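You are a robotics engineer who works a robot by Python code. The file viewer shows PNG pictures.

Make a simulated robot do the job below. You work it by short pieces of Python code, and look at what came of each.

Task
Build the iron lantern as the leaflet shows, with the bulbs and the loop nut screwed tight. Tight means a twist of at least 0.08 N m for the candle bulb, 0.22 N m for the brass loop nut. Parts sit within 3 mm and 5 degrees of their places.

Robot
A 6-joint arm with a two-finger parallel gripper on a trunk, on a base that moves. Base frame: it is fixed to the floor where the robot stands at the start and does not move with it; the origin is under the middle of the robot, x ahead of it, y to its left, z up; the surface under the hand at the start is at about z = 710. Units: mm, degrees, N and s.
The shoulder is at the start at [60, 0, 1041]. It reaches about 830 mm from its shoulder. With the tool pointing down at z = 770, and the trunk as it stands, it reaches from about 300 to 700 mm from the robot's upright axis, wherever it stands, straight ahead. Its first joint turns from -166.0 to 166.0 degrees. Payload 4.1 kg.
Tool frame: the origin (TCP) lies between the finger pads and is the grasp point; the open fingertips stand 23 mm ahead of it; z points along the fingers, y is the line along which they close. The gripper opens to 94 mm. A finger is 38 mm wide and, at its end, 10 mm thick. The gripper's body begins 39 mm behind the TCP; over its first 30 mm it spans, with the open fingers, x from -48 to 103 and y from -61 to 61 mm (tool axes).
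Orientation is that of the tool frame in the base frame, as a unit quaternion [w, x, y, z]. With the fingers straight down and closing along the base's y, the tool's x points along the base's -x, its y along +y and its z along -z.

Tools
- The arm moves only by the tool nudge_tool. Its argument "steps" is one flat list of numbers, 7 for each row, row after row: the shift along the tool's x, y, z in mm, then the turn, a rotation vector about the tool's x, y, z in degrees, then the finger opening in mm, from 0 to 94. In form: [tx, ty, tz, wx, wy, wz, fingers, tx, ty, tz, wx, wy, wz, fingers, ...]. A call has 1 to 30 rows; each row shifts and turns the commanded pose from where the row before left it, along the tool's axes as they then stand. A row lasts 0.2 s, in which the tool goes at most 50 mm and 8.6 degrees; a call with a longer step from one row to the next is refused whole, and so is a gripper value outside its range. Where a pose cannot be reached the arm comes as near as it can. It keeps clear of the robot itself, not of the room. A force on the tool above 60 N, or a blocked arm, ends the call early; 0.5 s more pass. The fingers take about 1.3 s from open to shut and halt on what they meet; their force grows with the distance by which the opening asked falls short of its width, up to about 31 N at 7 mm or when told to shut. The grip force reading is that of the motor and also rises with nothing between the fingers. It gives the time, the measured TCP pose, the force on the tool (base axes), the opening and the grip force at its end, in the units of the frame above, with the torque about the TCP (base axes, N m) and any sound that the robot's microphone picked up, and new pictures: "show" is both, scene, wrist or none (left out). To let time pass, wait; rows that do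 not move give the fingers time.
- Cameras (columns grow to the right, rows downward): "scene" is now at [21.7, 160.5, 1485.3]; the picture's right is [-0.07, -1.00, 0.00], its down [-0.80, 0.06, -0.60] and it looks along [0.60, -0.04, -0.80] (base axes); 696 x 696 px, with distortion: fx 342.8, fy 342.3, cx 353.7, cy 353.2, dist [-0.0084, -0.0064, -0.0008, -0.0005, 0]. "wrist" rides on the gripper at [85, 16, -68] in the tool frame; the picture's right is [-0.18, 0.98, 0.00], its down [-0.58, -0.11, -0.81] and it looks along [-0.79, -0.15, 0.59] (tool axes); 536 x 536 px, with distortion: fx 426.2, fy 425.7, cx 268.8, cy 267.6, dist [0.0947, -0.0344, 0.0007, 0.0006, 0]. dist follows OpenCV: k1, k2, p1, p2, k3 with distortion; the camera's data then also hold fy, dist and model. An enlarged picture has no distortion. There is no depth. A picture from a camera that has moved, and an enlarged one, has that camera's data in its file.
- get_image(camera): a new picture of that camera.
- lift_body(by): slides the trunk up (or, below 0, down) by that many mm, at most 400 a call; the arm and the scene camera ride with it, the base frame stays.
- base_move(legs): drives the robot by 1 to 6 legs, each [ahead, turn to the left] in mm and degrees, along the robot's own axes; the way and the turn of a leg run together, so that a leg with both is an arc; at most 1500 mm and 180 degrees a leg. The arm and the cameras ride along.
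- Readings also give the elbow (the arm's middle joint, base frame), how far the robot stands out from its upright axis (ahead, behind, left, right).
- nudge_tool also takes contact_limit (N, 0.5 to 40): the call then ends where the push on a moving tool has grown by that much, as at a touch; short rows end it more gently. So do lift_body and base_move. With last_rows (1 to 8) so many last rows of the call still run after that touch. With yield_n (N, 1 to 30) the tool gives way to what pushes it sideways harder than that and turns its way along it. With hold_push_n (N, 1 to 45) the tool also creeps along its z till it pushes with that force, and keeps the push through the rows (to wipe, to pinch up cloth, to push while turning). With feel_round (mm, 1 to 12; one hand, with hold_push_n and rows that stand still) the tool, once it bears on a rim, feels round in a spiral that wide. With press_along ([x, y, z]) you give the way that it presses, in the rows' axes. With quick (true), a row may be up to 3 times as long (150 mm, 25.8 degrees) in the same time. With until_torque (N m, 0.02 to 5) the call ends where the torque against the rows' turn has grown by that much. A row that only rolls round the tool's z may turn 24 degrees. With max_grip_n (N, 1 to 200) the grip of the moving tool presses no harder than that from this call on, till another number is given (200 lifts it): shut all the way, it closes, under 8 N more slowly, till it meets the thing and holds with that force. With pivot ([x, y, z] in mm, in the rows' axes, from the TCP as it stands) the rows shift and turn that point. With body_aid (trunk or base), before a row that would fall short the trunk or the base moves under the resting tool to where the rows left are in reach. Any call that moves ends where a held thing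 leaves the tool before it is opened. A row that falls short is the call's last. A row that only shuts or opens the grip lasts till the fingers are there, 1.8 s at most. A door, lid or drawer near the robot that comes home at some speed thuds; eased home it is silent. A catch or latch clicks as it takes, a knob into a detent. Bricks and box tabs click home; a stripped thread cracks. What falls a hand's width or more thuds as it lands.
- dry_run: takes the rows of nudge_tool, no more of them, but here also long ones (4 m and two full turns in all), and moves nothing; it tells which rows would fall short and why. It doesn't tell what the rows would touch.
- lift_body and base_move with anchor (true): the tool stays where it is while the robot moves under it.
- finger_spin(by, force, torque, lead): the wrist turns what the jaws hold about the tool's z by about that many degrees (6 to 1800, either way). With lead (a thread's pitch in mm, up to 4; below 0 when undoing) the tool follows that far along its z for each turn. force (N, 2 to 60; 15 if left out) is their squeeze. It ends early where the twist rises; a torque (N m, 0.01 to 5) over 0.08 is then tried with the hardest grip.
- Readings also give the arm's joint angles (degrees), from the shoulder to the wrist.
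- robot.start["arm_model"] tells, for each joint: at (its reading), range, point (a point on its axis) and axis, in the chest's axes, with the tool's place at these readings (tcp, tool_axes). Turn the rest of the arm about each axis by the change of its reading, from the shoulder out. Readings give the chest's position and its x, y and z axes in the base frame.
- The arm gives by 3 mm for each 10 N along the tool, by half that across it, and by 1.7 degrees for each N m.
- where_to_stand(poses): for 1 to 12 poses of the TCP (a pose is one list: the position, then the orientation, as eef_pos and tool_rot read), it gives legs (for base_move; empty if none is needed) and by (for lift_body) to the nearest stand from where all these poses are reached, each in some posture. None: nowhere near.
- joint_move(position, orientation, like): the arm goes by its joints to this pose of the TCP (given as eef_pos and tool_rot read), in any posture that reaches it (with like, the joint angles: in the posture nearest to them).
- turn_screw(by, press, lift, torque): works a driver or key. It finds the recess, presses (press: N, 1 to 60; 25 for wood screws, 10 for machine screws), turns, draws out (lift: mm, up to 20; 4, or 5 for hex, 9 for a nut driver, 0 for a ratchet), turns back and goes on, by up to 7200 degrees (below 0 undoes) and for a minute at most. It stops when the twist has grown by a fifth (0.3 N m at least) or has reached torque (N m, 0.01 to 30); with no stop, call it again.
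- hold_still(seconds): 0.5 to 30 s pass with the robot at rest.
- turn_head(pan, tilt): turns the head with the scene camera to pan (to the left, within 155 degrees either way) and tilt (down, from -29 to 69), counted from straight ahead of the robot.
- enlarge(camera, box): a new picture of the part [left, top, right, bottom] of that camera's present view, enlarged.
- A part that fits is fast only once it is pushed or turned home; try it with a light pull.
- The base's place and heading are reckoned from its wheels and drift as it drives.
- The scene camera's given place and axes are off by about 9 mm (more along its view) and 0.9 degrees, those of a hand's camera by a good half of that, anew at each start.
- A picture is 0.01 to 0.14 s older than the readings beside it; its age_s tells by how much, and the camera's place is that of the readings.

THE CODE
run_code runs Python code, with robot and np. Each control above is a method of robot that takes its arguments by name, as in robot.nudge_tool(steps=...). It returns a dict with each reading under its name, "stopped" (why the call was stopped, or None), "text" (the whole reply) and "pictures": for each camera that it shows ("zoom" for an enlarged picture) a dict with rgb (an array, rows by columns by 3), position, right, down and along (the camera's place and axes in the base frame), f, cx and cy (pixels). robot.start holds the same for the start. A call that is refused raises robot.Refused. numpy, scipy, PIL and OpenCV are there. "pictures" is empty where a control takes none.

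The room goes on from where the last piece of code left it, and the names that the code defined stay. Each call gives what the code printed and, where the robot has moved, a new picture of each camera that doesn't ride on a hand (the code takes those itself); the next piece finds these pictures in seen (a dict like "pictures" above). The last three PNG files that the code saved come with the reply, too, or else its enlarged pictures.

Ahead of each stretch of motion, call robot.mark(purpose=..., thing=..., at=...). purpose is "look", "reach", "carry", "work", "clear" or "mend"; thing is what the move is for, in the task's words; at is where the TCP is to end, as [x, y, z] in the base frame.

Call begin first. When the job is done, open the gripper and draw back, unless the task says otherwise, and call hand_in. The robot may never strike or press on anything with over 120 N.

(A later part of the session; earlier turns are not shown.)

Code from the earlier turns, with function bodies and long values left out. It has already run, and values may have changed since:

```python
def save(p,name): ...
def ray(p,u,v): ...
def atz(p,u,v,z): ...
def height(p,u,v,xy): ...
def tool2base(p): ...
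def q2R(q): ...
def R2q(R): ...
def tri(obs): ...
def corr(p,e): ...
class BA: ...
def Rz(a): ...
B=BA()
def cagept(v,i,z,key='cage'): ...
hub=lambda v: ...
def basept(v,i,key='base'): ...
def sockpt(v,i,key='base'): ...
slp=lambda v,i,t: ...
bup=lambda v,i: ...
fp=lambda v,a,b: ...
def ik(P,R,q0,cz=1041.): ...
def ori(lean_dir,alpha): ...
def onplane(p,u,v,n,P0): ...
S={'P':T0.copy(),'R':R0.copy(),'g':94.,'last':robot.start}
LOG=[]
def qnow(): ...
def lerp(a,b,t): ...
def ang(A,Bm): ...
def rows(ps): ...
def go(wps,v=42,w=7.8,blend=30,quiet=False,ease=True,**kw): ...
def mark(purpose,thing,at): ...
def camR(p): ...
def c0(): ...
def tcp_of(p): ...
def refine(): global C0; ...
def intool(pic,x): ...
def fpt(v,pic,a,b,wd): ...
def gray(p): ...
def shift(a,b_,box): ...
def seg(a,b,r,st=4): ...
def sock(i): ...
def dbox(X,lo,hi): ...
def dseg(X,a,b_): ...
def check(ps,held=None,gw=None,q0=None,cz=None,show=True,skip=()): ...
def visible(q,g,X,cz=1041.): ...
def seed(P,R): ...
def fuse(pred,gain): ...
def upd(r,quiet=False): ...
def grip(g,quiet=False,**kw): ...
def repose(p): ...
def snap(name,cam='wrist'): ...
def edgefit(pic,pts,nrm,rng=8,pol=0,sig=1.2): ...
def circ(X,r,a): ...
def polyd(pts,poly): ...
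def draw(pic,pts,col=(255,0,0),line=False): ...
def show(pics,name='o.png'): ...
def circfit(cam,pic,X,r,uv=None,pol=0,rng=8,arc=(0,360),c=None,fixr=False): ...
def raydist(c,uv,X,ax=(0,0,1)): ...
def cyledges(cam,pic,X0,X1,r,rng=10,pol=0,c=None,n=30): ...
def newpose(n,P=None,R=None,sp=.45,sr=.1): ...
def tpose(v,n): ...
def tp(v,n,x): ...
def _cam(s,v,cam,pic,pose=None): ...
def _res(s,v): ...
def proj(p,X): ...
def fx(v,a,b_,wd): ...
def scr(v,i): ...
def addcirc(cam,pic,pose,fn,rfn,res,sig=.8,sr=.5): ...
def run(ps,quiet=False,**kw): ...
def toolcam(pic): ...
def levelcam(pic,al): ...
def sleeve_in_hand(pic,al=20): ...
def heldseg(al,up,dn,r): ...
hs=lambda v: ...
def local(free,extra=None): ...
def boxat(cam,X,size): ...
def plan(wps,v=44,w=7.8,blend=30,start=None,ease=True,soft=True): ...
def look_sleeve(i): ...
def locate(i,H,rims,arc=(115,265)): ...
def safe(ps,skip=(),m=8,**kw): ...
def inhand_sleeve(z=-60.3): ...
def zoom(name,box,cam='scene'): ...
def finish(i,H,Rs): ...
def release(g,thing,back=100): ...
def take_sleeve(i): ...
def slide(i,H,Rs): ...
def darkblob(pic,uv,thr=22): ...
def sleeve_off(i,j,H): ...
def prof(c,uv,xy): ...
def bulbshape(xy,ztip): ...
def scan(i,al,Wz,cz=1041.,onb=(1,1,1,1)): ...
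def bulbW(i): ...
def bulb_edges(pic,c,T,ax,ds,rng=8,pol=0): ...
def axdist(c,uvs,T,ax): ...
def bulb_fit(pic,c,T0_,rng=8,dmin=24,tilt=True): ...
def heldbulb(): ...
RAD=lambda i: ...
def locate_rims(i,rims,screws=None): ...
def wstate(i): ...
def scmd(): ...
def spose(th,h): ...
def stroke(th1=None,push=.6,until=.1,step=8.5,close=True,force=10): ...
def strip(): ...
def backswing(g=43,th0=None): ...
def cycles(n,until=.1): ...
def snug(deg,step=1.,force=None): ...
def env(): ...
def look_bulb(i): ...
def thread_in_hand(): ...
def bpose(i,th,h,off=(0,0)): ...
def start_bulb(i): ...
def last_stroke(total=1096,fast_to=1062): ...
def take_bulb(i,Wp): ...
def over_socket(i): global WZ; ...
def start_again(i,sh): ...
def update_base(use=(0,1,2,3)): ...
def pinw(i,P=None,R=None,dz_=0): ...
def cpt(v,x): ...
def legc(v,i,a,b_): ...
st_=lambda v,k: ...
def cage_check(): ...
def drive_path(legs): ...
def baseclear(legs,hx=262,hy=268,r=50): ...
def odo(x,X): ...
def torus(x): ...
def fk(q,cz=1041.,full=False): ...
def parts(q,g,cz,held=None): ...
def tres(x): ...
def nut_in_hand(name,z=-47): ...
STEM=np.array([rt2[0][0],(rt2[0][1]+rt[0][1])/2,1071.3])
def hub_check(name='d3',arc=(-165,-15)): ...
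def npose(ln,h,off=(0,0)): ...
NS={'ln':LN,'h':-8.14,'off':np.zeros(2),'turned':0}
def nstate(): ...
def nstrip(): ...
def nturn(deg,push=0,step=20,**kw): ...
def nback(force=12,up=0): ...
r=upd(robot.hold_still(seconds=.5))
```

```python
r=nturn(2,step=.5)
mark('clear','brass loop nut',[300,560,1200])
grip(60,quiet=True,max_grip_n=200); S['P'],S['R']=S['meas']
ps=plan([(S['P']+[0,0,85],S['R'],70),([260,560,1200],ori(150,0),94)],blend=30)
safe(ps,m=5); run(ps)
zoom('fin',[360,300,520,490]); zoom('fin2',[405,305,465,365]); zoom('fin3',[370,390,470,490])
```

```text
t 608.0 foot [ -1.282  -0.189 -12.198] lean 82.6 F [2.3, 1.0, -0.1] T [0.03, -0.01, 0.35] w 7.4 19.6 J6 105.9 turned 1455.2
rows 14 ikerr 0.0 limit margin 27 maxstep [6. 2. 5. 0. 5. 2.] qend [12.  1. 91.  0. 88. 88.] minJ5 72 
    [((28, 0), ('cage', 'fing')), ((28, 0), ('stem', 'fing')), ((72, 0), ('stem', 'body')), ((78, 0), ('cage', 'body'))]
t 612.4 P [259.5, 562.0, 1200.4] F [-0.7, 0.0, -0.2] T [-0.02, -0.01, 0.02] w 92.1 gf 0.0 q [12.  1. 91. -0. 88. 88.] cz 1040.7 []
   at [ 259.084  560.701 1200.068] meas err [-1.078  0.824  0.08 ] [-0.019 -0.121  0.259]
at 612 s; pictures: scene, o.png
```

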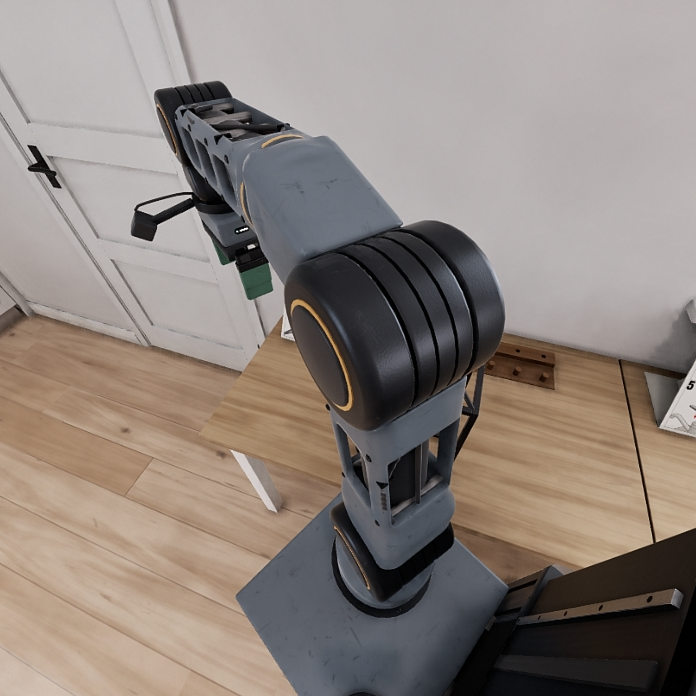

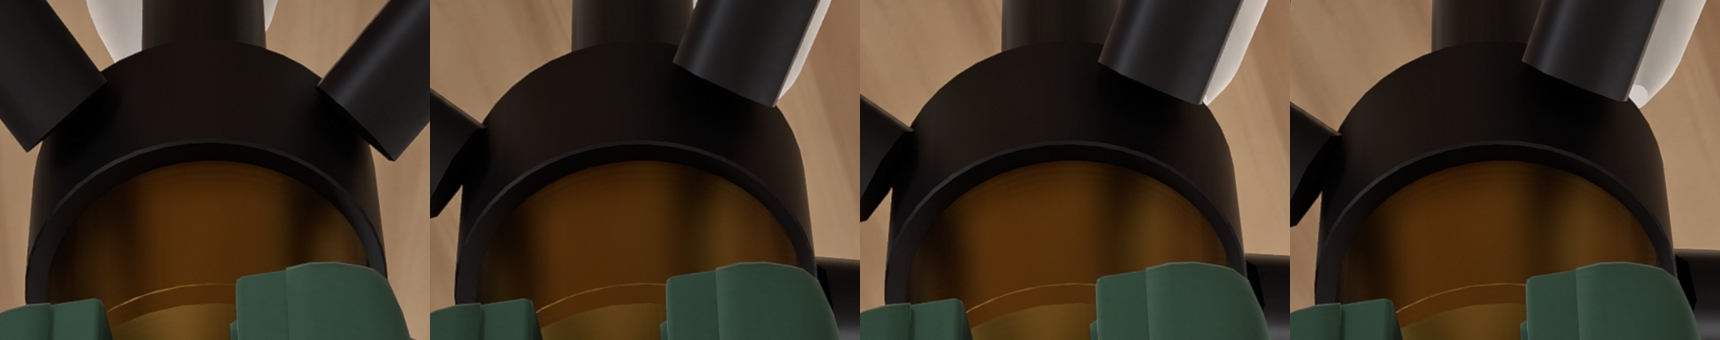

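```python
snap('cur'); c=B.cam(B.v,'wc','cur'); print(proj(c,STEM)); bx_=boxat('wrist',STEM+[0,0,10],110)
if bx_: zoom('fw',bx_,'wrist'); c=B.cam(B.v,'wc','fw'); draw('fw',proj(c,STEM+[0,0,-12.6+36.3])); show(['cur','fw'])
else: show(['cur'])
print([ (l['t'],x) for l in LOG for x in l['text'].split('\n') if any(w_ in x for w_ in ('sound','heard','thud','crack','click','bump'))])
```

```text
[133.831 325.625]
[]
at 612 s; pictures: o.png
```

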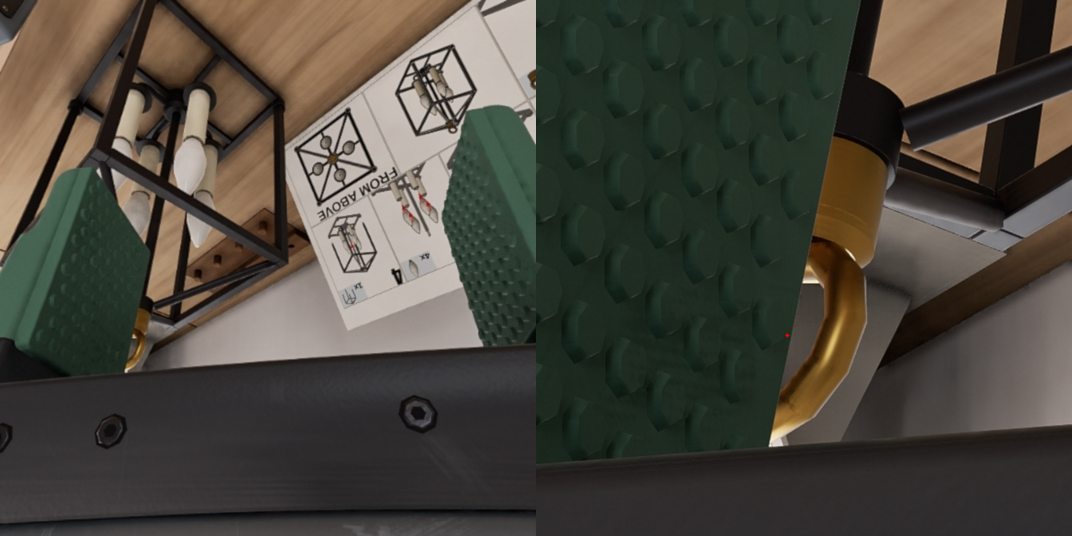

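Request:
hand_in()

```text
Handed in.
```

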